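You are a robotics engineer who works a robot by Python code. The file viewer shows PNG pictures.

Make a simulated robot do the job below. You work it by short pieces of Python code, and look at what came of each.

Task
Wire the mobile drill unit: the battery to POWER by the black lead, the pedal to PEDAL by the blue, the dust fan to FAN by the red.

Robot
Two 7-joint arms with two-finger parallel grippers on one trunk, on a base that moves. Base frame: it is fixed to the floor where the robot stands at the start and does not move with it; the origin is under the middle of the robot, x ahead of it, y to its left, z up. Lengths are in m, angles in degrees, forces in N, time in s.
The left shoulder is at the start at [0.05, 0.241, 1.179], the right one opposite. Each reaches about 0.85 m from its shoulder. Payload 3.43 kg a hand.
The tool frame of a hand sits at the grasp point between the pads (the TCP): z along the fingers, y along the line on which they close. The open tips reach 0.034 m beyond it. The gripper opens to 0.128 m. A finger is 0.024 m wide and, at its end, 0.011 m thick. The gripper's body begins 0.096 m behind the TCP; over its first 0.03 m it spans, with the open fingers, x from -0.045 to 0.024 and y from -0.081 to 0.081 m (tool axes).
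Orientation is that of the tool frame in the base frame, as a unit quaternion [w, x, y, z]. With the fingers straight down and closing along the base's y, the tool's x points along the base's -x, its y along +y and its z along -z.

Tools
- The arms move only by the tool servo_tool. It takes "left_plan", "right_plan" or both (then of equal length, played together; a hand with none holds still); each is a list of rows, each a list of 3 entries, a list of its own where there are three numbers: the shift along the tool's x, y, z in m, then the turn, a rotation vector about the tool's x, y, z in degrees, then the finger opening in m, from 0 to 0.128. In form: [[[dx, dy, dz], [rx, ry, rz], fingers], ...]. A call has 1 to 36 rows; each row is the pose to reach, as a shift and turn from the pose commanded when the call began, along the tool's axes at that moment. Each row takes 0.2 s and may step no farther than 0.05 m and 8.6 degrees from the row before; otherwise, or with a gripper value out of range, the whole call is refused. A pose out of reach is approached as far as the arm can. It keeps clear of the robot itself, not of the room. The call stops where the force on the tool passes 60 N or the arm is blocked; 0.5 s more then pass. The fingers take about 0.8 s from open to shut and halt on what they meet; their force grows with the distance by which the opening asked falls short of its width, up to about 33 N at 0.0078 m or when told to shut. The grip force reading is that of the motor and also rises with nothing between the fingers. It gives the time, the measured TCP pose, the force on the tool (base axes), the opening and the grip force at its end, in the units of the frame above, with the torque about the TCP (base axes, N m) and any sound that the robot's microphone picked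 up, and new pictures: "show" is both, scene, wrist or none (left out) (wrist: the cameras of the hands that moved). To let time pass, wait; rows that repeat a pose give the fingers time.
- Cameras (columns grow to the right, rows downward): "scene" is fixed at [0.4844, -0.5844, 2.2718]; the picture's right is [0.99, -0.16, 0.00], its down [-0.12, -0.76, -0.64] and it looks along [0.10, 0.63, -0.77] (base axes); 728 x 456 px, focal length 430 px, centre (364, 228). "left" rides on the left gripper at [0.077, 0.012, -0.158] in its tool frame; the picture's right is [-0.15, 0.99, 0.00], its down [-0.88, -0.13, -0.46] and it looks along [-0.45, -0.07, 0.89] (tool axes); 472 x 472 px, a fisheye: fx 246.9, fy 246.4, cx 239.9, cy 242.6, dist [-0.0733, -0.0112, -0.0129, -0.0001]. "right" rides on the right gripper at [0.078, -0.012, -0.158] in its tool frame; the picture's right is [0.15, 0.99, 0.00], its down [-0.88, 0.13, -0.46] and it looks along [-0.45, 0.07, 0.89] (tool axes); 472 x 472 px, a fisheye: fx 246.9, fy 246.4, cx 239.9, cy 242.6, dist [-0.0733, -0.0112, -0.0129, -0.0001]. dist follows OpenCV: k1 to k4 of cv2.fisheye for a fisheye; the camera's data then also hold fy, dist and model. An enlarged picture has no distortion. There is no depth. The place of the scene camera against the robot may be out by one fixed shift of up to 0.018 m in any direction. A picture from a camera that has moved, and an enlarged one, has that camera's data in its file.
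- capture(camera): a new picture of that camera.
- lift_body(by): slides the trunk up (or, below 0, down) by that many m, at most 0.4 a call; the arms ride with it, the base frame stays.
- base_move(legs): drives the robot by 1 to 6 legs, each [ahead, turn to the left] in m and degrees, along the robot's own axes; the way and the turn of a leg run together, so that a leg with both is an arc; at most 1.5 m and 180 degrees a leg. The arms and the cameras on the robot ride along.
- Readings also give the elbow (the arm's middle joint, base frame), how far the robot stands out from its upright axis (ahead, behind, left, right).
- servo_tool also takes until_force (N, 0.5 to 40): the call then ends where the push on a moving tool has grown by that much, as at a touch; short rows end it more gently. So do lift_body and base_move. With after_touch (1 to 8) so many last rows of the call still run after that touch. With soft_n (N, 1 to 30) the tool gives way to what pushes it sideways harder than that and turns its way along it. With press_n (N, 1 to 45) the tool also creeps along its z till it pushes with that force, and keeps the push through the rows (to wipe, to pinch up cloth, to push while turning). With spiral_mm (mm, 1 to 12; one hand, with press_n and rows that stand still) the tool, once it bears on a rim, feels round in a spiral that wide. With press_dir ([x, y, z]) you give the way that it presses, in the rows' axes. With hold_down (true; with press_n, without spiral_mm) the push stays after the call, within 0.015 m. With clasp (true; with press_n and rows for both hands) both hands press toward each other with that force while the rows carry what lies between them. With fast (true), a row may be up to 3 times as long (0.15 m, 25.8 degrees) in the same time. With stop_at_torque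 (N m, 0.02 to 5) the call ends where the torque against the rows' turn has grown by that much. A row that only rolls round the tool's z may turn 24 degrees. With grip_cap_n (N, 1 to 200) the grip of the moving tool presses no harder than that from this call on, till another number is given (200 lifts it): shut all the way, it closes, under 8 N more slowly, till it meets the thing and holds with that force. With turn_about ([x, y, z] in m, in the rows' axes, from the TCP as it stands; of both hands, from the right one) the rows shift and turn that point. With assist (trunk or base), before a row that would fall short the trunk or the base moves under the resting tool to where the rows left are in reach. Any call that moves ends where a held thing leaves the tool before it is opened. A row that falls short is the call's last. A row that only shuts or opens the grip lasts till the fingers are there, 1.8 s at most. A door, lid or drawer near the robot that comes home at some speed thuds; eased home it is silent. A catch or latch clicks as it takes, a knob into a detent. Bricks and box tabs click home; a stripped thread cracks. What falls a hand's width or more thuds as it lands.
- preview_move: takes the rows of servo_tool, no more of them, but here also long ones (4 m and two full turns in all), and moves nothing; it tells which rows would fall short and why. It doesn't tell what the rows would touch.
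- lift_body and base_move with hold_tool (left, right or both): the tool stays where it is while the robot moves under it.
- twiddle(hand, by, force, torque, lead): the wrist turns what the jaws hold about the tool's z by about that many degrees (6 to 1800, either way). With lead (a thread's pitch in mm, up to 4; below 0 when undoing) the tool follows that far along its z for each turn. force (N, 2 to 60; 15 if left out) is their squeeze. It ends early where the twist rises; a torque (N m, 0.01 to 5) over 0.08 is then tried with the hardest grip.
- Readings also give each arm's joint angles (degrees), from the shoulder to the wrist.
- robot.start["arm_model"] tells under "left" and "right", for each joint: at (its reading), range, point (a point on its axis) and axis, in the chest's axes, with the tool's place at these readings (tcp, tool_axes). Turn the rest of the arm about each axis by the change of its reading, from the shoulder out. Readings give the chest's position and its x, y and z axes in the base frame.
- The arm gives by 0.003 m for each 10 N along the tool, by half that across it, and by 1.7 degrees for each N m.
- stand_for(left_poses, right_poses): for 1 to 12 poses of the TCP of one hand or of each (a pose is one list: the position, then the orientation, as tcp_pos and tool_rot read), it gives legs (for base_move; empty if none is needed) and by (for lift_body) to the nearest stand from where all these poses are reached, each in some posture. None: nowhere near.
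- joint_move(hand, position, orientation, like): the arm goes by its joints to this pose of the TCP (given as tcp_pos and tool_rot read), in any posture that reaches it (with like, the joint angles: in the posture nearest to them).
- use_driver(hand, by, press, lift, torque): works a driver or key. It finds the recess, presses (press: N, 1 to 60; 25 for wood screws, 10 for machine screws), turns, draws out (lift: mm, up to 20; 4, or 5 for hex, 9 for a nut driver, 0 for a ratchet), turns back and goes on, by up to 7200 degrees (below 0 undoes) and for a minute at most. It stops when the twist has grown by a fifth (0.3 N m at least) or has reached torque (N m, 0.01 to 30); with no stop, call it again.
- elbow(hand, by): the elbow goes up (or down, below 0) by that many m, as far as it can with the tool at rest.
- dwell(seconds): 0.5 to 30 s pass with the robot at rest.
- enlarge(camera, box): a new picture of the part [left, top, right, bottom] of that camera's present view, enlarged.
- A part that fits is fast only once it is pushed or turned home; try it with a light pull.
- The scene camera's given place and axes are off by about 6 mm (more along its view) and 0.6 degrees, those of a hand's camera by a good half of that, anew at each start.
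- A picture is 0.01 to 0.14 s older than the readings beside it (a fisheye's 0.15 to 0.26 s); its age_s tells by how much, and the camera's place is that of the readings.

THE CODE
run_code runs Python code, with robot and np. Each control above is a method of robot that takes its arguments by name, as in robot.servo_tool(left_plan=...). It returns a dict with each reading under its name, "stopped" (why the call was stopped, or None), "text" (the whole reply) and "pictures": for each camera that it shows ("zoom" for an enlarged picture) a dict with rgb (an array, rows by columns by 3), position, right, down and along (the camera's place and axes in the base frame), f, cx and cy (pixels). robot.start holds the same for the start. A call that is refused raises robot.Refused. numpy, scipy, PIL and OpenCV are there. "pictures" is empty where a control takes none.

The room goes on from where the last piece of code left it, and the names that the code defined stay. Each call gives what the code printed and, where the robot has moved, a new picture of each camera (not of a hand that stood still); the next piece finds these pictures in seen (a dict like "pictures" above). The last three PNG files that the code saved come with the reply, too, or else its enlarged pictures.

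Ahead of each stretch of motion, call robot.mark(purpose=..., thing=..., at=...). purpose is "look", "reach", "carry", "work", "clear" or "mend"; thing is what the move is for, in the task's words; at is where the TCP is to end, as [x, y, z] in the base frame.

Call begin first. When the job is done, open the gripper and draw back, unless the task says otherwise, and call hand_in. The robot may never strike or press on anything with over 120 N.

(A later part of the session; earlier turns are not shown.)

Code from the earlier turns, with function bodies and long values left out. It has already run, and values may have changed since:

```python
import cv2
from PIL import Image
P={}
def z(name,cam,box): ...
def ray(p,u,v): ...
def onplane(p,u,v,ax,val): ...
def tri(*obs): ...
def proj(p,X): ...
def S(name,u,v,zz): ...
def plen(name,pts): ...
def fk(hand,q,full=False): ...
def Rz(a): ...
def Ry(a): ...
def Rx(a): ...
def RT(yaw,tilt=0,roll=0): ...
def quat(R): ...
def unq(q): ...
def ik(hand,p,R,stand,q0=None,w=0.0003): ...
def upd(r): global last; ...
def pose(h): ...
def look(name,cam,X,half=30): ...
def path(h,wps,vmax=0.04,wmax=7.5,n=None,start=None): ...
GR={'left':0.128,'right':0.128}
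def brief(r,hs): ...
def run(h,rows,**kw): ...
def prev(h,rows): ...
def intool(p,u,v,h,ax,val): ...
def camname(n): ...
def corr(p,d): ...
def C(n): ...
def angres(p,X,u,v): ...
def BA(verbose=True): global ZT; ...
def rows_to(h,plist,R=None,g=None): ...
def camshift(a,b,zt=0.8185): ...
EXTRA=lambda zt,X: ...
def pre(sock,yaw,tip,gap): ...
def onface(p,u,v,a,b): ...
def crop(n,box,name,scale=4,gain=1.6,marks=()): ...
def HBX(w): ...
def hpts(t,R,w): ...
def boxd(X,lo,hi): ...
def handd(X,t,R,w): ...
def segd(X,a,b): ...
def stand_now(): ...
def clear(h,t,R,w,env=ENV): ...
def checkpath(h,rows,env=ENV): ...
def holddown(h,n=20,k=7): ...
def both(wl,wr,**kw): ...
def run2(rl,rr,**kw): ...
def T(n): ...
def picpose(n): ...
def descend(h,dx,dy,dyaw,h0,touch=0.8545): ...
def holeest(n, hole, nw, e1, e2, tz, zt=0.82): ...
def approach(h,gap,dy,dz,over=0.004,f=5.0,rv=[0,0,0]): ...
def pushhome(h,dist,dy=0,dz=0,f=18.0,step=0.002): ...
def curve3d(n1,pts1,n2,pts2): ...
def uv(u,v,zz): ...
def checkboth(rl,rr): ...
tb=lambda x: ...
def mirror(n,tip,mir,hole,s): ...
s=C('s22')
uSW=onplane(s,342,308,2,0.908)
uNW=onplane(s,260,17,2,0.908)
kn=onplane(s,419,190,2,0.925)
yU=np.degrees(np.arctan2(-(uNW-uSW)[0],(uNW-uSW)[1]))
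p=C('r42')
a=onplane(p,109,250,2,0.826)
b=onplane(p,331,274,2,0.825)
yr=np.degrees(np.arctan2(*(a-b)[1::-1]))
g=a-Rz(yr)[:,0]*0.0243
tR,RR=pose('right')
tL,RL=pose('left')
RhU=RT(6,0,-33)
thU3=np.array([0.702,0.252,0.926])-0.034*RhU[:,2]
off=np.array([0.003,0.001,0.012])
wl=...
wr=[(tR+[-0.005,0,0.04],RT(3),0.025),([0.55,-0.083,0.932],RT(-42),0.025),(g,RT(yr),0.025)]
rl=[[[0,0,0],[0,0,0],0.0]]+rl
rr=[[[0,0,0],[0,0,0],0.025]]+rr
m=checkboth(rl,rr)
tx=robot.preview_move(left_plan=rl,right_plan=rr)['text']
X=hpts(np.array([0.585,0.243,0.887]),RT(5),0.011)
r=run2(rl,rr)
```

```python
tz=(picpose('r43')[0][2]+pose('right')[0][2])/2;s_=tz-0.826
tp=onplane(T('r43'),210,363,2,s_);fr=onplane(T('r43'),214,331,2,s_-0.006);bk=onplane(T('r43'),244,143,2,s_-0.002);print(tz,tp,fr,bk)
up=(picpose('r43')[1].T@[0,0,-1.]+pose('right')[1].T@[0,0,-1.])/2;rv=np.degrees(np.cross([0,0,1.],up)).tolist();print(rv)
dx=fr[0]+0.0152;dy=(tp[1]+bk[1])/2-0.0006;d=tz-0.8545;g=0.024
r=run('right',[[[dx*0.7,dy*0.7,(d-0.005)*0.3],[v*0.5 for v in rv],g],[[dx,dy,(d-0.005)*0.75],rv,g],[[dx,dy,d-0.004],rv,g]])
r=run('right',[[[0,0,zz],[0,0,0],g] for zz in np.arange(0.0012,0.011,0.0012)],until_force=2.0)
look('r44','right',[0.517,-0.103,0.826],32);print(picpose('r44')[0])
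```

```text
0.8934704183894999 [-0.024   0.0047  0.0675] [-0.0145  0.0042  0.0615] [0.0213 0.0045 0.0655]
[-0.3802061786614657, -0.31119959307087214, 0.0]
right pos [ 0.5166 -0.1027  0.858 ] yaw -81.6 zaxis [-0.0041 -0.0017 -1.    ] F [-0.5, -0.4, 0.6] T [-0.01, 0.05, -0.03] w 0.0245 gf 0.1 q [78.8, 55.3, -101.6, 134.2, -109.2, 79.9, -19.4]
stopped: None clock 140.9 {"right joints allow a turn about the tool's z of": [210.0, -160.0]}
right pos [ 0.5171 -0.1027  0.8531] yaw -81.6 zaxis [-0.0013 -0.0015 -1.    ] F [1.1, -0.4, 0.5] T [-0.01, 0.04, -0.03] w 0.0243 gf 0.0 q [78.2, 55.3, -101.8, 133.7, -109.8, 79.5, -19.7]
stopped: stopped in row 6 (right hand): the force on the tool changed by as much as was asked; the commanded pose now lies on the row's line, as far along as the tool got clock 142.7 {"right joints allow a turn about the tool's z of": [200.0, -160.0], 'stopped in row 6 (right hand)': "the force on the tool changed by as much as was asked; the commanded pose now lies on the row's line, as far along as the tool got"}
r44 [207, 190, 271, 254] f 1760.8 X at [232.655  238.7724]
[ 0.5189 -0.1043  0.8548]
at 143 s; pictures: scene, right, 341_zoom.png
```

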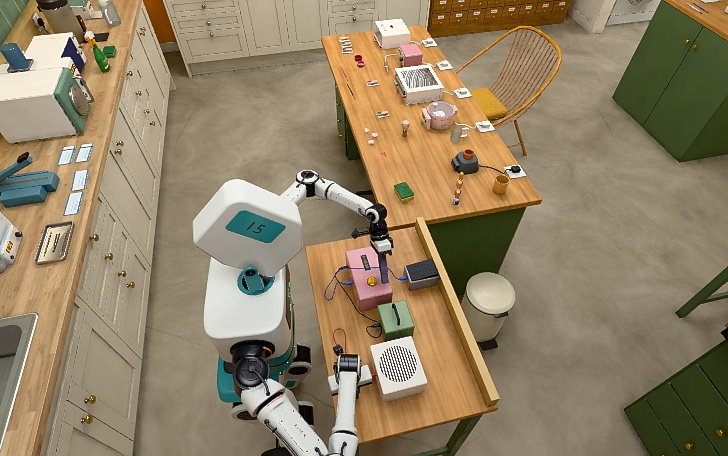

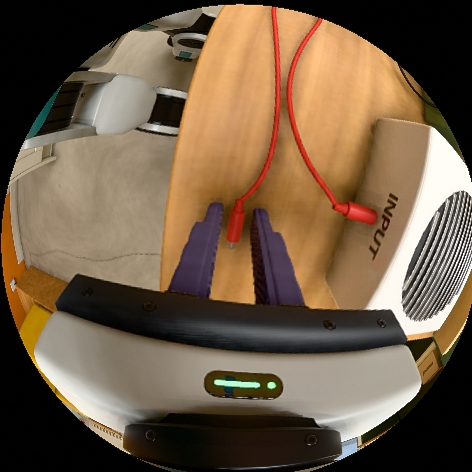

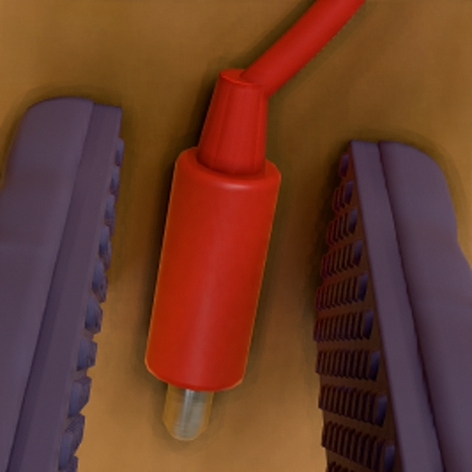

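```python
tp=onplane(T('r44'),184,440,2,0.028);fr=onplane(T('r44'),193,390,2,0.022);bk=onplane(T('r44'),243,75,2,0.026);print(tp,fr,bk)
r=run('right',[[[fr[0]+0.0150,(tp[1]+bk[1])/2-0.0006,-0.0003],[0,0,0],0.0]])
tgt=pre([0.591,0.2438,0.8595],4.7,[-0.0247,0.0005,0.028],0.007);print(tgt)
tR,RR=pose('right')
rows=path('right',[(tR+[0.003,0.01,0.055],RT(-72),0),([0.535,0.01,0.975],RT(-36),0),([0.545,0.15,0.965],RT(-3),0),([0.552,0.228,0.912],RT(4.7),0),(tgt,RT(4.7),0)],vmax=0.035,wmax=8)
m=checkpath('right',rows);prev('right',rows)
assert m['hand'][0]>0.02
robot.mark(purpose='carry',thing='red lead, second plug to FAN',at=tgt.tolist())
r=run('right',rows)
robot.mark(purpose='work',thing='drill unit, hold it down',at=(thU3-[0,0,0.008]).tolist())
r=holddown('left',24,8)
look('r45_wide','right',[0.591,0.2438,0.86],90);look('r45','right',[0.587,0.2438,0.86],24);print(picpose('r45'),pose('right')[0])
```

```text
[-0.0249 -0.0003  0.028 ] [-0.015  -0.0005  0.022 ] [ 0.021 -0.     0.026]
right pos [ 0.5167 -0.1023  0.8548] yaw -81.6 zaxis [-0.0013 -0.0015 -1.    ] F [-0.6, 0.5, 0.8] T [0.01, 0.0, -0.01] w 0.0105 gf 32.8 q [78.2, 55.4, -101.8, 133.9, -109.9, 79.5, -19.5]
stopped: None clock 143.4 {"right joints allow a turn about the tool's z of": [200.0, -160.0]}
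[0.5594 0.2407 0.8875]
{'hand': (0.031, 20), 'fore': (0.11, 20), 'unit': (0.006, 20), 'knob': (0.062, 20), 'pedal': (0.212, 20), 'fan': (0.05, 0), 'handle': (0.123, 20)}
21 rows; every row is in reach
right pos [0.562  0.2367 0.8852] yaw 4.6 zaxis [-0.0019 -0.0021 -1.    ] F [-0.7, -0.4, 0.8] T [0.0, -0.01, -0.02] w 0.0105 gf 32.9 q [82.5, -13.0, -97.6, 82.5, -96.3, 83.3, -90.6]
stopped: None clock 147.9 {"right joints allow a turn about the tool's z of": [260.0, -80.0]}
left pos [0.7013 0.2712 0.949 ] yaw 5.8 zaxis [ 0.0523 -0.5338 -0.844 ] F [-4.3, 3.8, 25.5] T [-0.1, 0.1, -0.04] w 0.0 gf 25.3 q [71.0, 59.1, -75.3, 102.7, -77.5, 66.0, -134.4]
stopped: None clock 149.7 {'left_mean force': [-3.22, 2.91, 15.79], 'left_still pressing with': 24, 'right_mean force': [-0.15, -0.16, -0.16], "left joints allow a turn about the tool's z of": [30.0, -310.0]}
r45_wide [147, 167, 327, 347] f 559.7 X at [238.3291 226.3696]
r45 [214, 229, 262, 277] f 1760.8 X at [237.1415 235.5261]
(array([0.5607, 0.2397, 0.8864]), array([[-0.9969, -0.079 ,  0.002 ],
       [-0.0789,  0.9968, -0.0013],
       [-0.0019, -0.0015, -1.0001]])) [0.5614 0.2387 0.8855]
at 150 s; pictures: scene, right, left, 348_zoom.png, 350_zoom.png
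```

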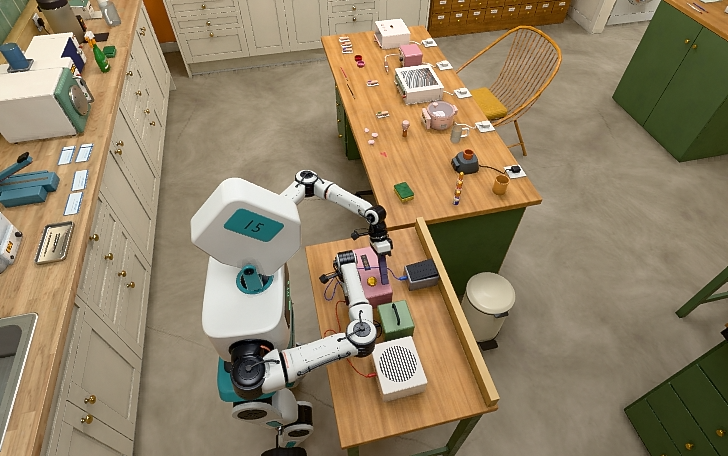

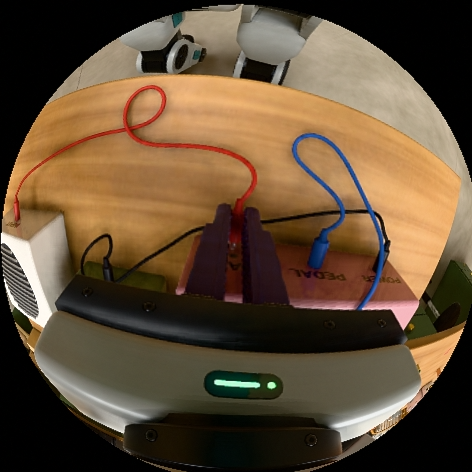

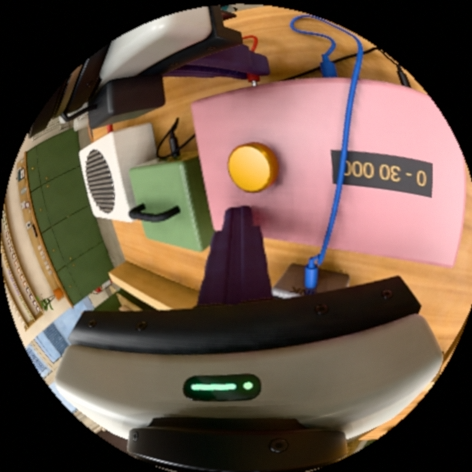

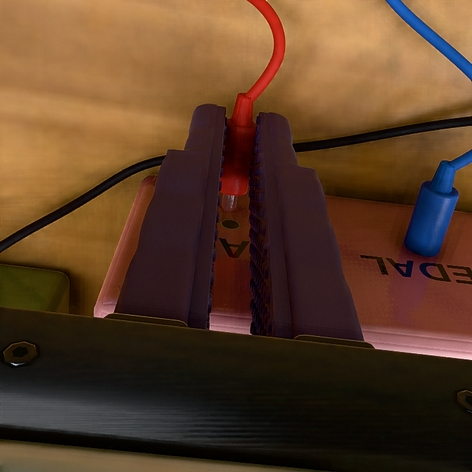

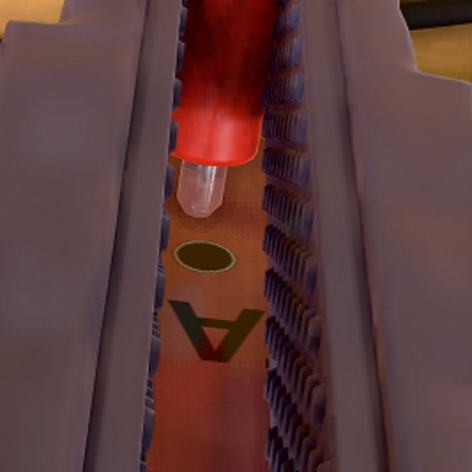

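```python
im=P['r45']['rgb'][170:370,140:290].astype(float);im=cv2.GaussianBlur(im,(0,0),1.2);ratio=im[...,2]/(im[...,0]+1)
lo,hi=np.percentile(ratio[60:,40:110],[3,97]);Image.fromarray(np.clip((ratio-lo)/(hi-lo)*255,0,255).astype(np.uint8)).resize((600,800),Image.BICUBIC).save('b.png')
print(holeest('r45',(204.5,257),'r45_wide',(148,176),(410,206),0.8857))
tp=onplane(T('r45'),199,217,2,0.028);H=onplane(T('r45'),204.5,257,2,0.028-0.0022);print(tp,H)
```

```text
(array([-0.0335,  0.0023,  0.0325]), np.float64(0.9375910160657537), np.float64(0.853241962233731))
[-0.0255  0.0006  0.028 ] [-0.0295  0.0019  0.0258]
at 150 s; pictures: b.png
```

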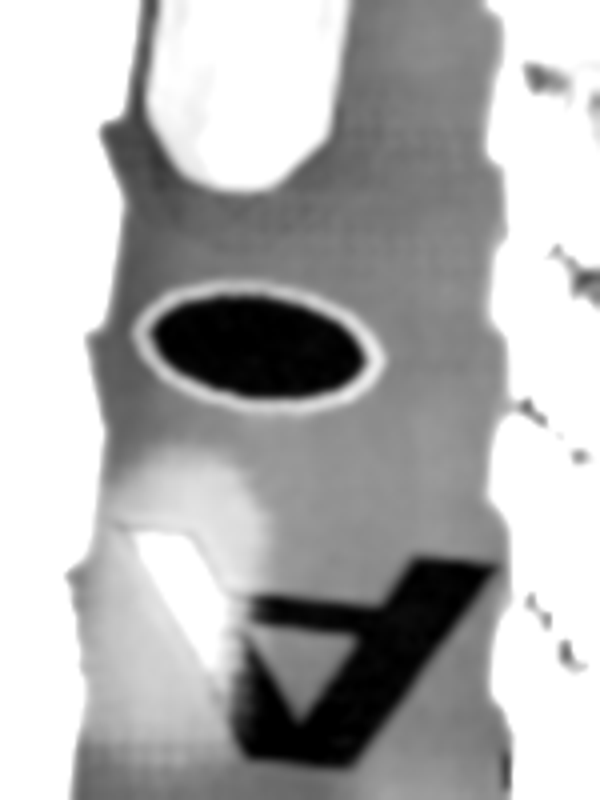

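```python
gap,dy,dz=mirror('r45',(199,217),(186,281),(204.5,257),0.028)
dzz=(dz-0.0005-0.0022)/2;print(dzz)
robot.mark(purpose='work',thing='red plug into FAN',at=[0.577,0.242,0.888])
r=approach('right',gap,dy,dzz,over=0.004,f=5.0)
look('r46','right',[0.589,0.2438,0.86],22);crop('r46',(120,130,320,330),'b.png',scale=4,gain=1.4);print(picpose('r46')[0])
```

```text
tip [-0.0255  0.0006  0.028 ] mirror [-0.0345  0.0003  0.028 ] gap 0.004929376379168401 hole [-0.03    0.0019  0.0266] dy 0.0012969637229961473 dz -0.0014397668493300354
-0.002069883424665018
right pos [0.5667 0.2416 0.8882] yaw 4.6 zaxis [-0.0039 -0.0022 -1.    ] F [-4.0, -0.7, -1.4] T [-0.03, 0.15, -0.03] w 0.0105 gf 32.7 q [82.8, -13.5, -97.1, 80.4, -95.7, 83.6, -92.3]
stopped: None clock 151.5 {'left_still pressing with': 24, "right joints allow a turn about the tool's z of": [270.0, -80.0]}
r46 [215, 224, 259, 268] f 1760.8 X at [237.8822 233.0756]
[0.5682 0.2417 0.8897]
at 152 s; pictures: scene, right, b.png
```

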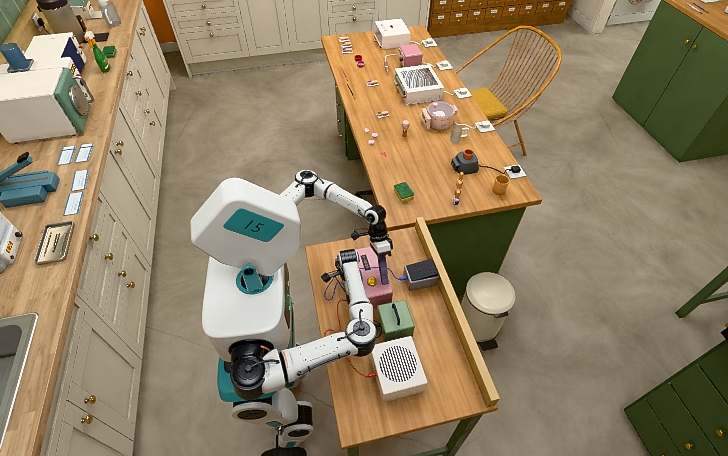

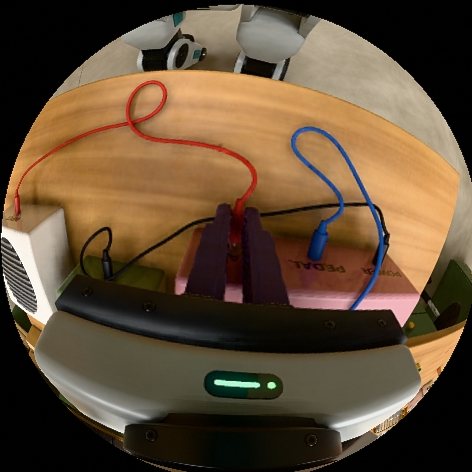

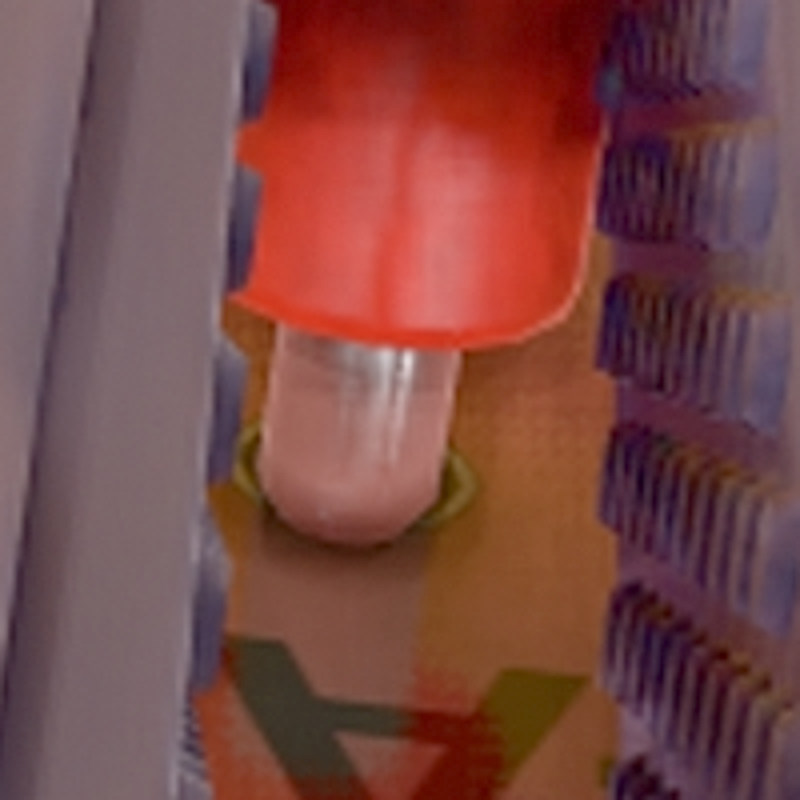

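```python
rows=[[[0.002,0,0.001],[0,0,0],0],[[0.001,0,0.0018],[0,0,0],0]]+[[[-x,0,0.0018],[0,0,0],0] for x in (0.0003,0.0015,0.0027)]
r=run('right',rows,until_force=8)
look('r47','right',[0.589,0.2438,0.86],22);crop('r47',(120,130,320,330),'b.png',scale=4,gain=1.4);print(picpose('r47')[0])
```

```text
right pos [0.5701 0.2406 0.8883] yaw 4.7 zaxis [-0.0058 -0.0042 -1.    ] F [-5.3, -1.5, -0.3] T [0.0, 0.17, -0.02] w 0.0106 gf 33.3 q [82.7, -13.6, -97.2, 79.7, -95.6, 83.6, -92.8]
stopped: None clock 153.0 {'left_still pressing with': 24, "right joints allow a turn about the tool's z of": [270.0, -80.0]}
r47 [216, 223, 260, 267] f 1760.8 X at [235.8273 237.9907]
[0.5695 0.2414 0.8883]
at 153 s; pictures: scene, b.png
```

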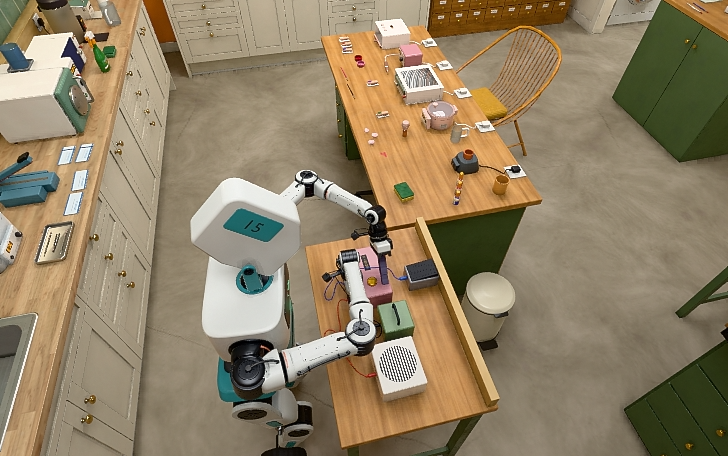

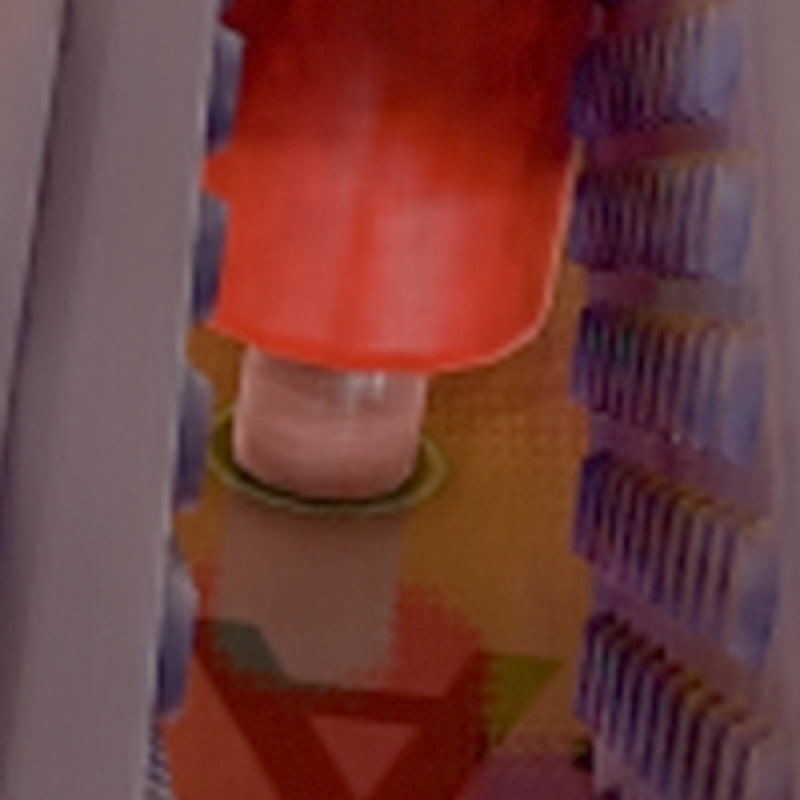

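```python
r=pushhome('right',0.013,-0.0002,0.0,f=15)
look('r48','right',[0.589,0.2438,0.86],22);crop('r48',(120,150,340,370),'b.png',scale=4,gain=1.4);print(picpose('r48')[0],r['left_wrist_force'])
```

```text
right pos [0.5804 0.2407 0.8895] yaw 4.7 zaxis [-0.0158 -0.0047 -0.9999] F [-11.1, -4.7, 0.4] T [-0.1, 0.28, -0.04] w 0.0106 gf 32.8 q [82.6, -13.9, -96.9, 77.0, -94.8, 83.7, -95.5]
stopped: None clock 154.9 {'left_still pressing with': 24, "right joints allow a turn about the tool's z of": [270.0, -70.0], 'heard': 'snap'}
r48 [218, 214, 262, 258] f 1760.8 X at [239.0167 233.6711]
[0.5794 0.2415 0.8879] [2.0, 4.4, 23.7]
at 155 s; pictures: scene, right, b.png
```

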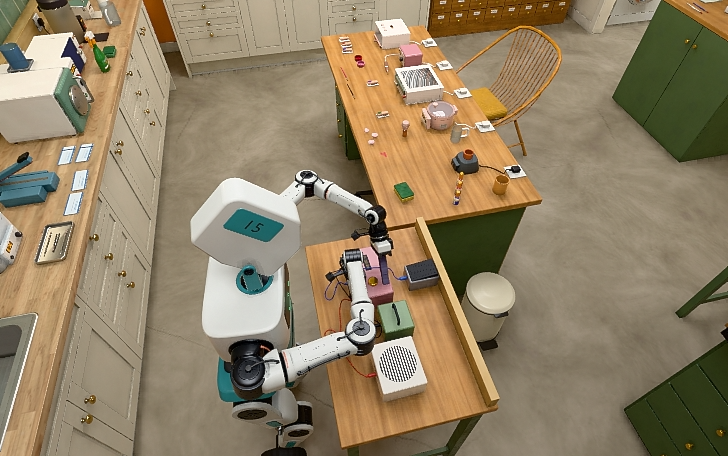

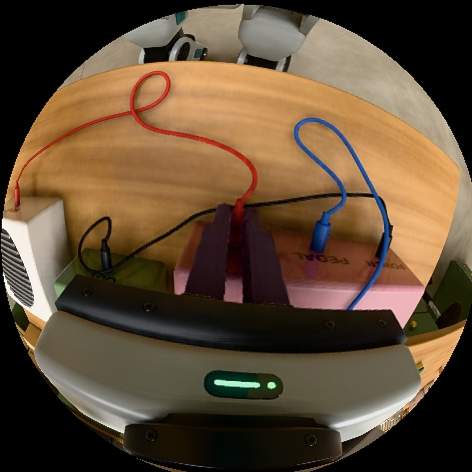

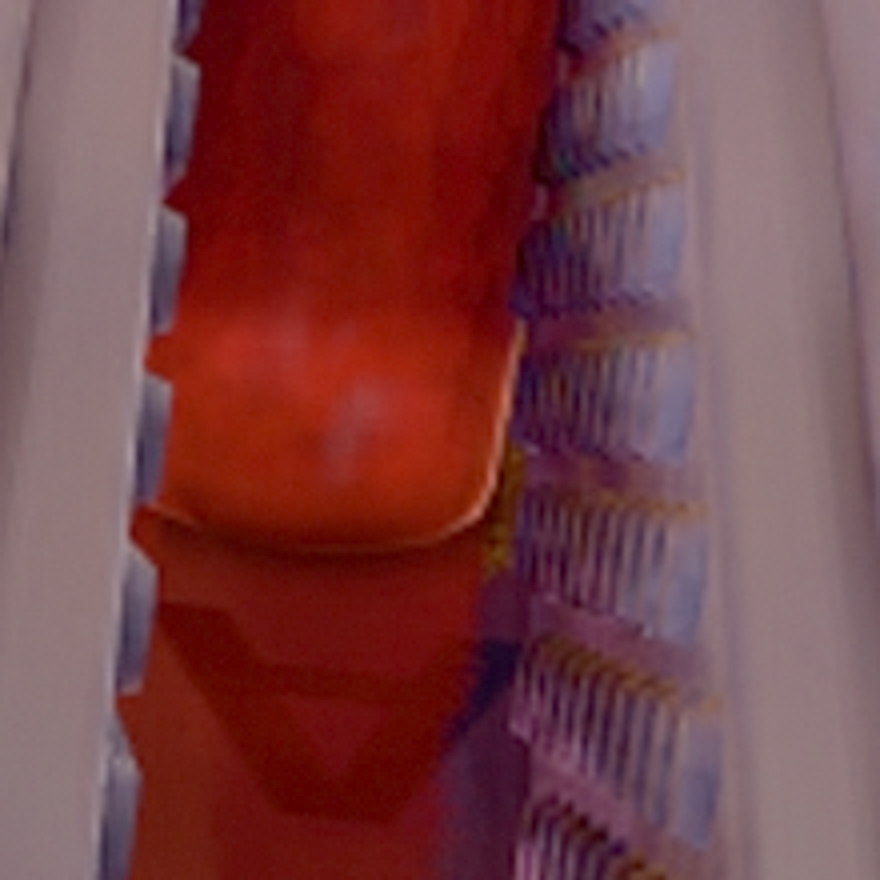

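```python
r=run('right',[[[x,0,0],[0,0,0],0] for x in (0.005,0.008,0.008,0.008)])
tR,RR=pose('right');tL,RL=pose('left');GR['right']=0.026;off=np.array([0.003,0.001,0.012])
wl=[(tL+off+[0.002,0.008,0.035],RhU,0),([0.68,0.36,1.06],RT(5,0,-22),0.05),([0.58,0.41,1.09],RT(2,0,0),0.128)]
wr=[(tR+[-0.005,0,0.045],RT(4.7),0.026),([0.555,0.15,1.01],RT(3),0.06),([0.54,-0.02,1.06],RT(0),0.128)]
rl,rr=both(wl,wr)
rl=[[[0,0,0],[0,0,0],0.0]]+rl;rr=[[[0,0,0],[0,0,0],0.026]]+rr
checkpath('left',rl);m=checkboth(rl,rr);tx=robot.preview_move(left_plan=rl,right_plan=rr)['text'];print(len(rr),tx)
assert m>0.018 and 'every row' in tx
robot.mark(purpose='clear',thing='red plug in FAN, and the drill unit',at=[0.54,-0.02,1.06])
r=run2(rl,rr)
look('l_end','left',[0.60,0.32,0.86],85);look('r_end','right',[0.63,0.07,0.86],95);look('s_end','scene',[0.68,0.22,0.86],62)
```

```text
right pos [0.5799 0.2408 0.8891] yaw 4.5 zaxis [ 0.0022 -0.0039 -1.    ] F [1.1, -1.9, -0.4] T [-0.1, -0.01, -0.04] w 0.0106 gf 33.0 q [82.8, -13.7, -97.2, 78.3, -95.7, 83.4, -94.0]
stopped: None clock 155.8 {'left_mean force': [0.22, 4.5, 25.08], 'left_still pressing with': 24, 'right_mean force': [0.79, -1.55, -0.41], "right joints allow a turn about the tool's z of": [270.0, -70.0]}
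{'hand': (0.027, 12), 'fore': (0.039, 2), 'unit': (0.003, 0), 'knob': (0.016, 0), 'pedal': (0.085, 1), 'fan': (0.2, 0), 'handle': (0.071, 1)}
hand-hand 0.034 0
13 every row is in reach
left pos [0.5794 0.4078 1.0786] yaw 2.0 zaxis [-0.0142  0.0118 -0.9998] F [0.4, 0.4, 0.2] T [0.01, 0.01, -0.02] w 0.1282 gf 0.1 q [91.4, 71.7, -67.8, 123.4, -75.8, 110.2, -121.4]
right pos [ 0.5378 -0.0222  1.0582] yaw -0.0 zaxis [ 0.004  0.004 -1.   ] F [-0.6, -0.3, -0.3] T [0.01, 0.0, 0.0] w 0.1278 gf 0.1 q [95.8, 36.8, -76.1, 126.8, -75.8, 100.7, -90.3]
stopped: None clock 159.3 {"left joints allow a turn about the tool's z of": [50.0, -290.0], "right joints allow a turn about the tool's z of": [270.0, -80.0]}
l_end [101, 113, 271, 283] f 511.4 X at [282.1679 276.9004]
r_end [191, 148, 381, 338] f 480.7 X at [203.9131 236.2458]
s_end [282, 238, 480, 362] f 1581.5 X at [364.9608 228.5429]
at 159 s; pictures: scene, right, left, 368_zoom.png, 370_zoom.png, 372_zoom.png
```

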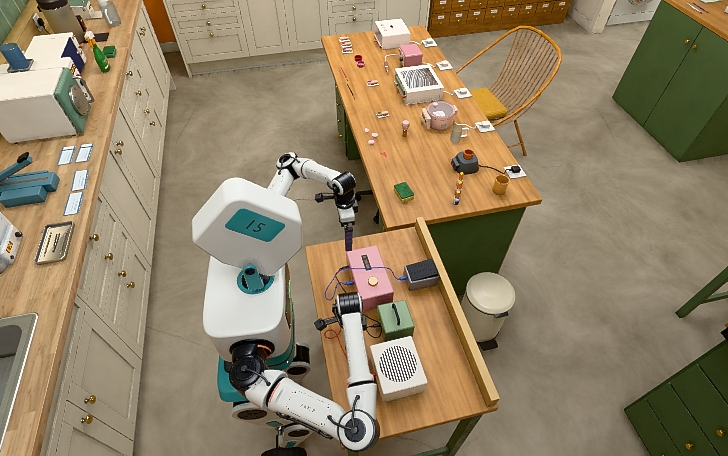

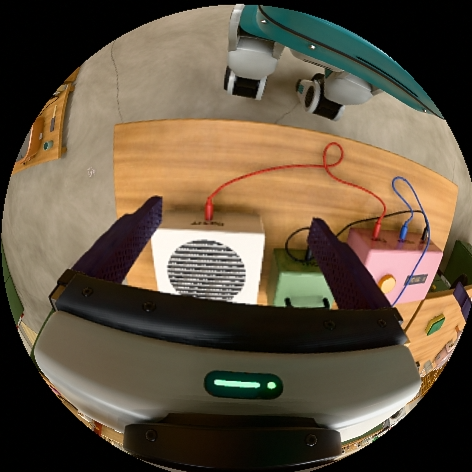

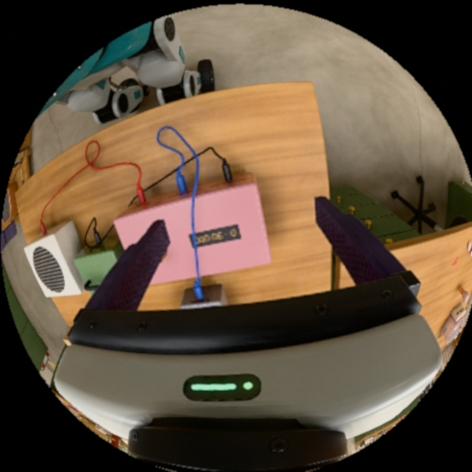

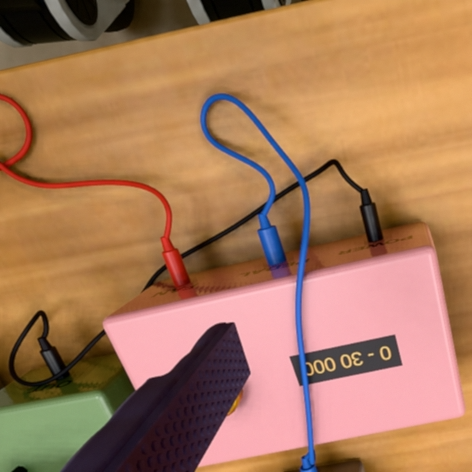

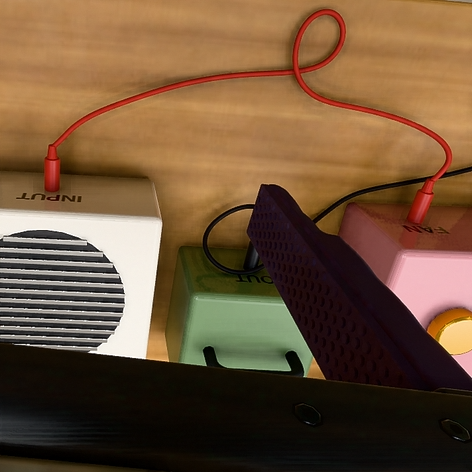

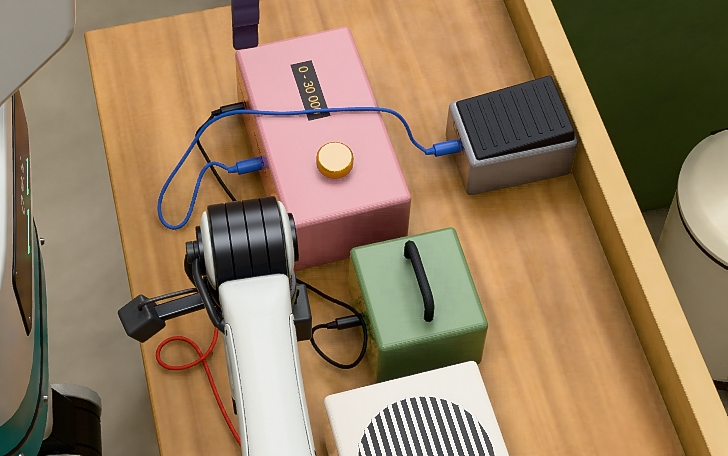

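```python
tiles=[]
for n,cam,X,hf in [('s_a','scene',[0.655,0.122,0.86],9),('l_b','left',[0.572,0.392,0.86],16),('s_c','scene',[0.79,0.305,0.86],9),('l_d','left',[0.578,0.317,0.86],16),('r_e','right',[0.602,-0.056,0.86],16),('r_f','right',[0.587,0.242,0.86],16)]:
    im=look(n,cam,X,hf)['rgb'];H_,W_=im.shape[:2];im=im[:,(W_-H_)//2:(W_+H_)//2]
    im=np.clip(255*(im/255.)**0.7,0,255).astype(np.uint8);tiles.append(np.array(Image.fromarray(im).resize((400,400))))
Image.fromarray(np.vstack([np.hstack(tiles[:3]),np.hstack(tiles[3:])])).save('a.png')
e=C('s_end');s0=C('s_unit')
for n,a,b,zz in [('unit NE',(309,42),(348,28),0.908),('unit SE',(383,235),(411,199),0.908),('batt NE',(414,272),(454,228),0.903),('batt SW',(327,413),(379,347),0.903),('pedal SW',(420,236),(467,195),0.823)]:
    print(n,onplane(e,*b,2,zz)-onplane(s0,*a,2,zz))
print('fan NW',onplane(e,325,396,2,0.903)-onplane(C('s_fan'),154,74,2,0.903))
```

```text
s_a [365, 316, 394, 334] f 6882.1 X at [363.4853 222.2036]
l_b [212, 159, 244, 191] f 1760.8 X at [236.0269 240.2206]
s_c [391, 268, 419, 286] f 6882.1 X at [363.2622 233.923 ]
l_d [166, 169, 198, 201] f 1760.8 X at [238.1119 243.0108]
r_e [195, 201, 227, 233] f 1760.8 X at [239.2787 239.3864]
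r_f [361, 219, 393, 251] f 1760.8 X at [225.1287 236.2705]
unit NE [-0.0008 -0.0023  0.    ]
unit SE [-0.0033 -0.0013  0.    ]
batt NE [0.0129 0.0004 0.    ]
batt SW [0.0153 0.006  0.    ]
pedal SW [0.0223 0.0004 0.    ]
fan NW [0.0051 0.0011 0.    ]
at 159 s; pictures: a.png
```

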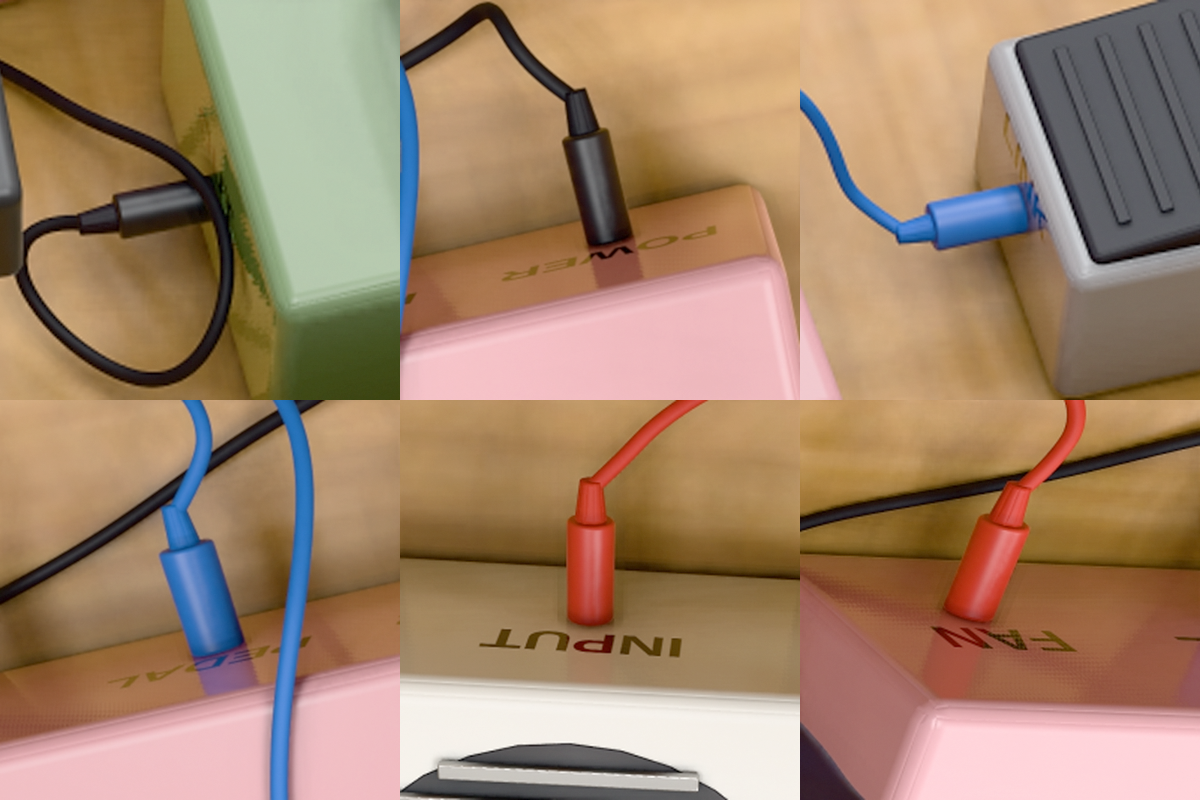

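Request:
hand_in()

```text
Handed in.
```

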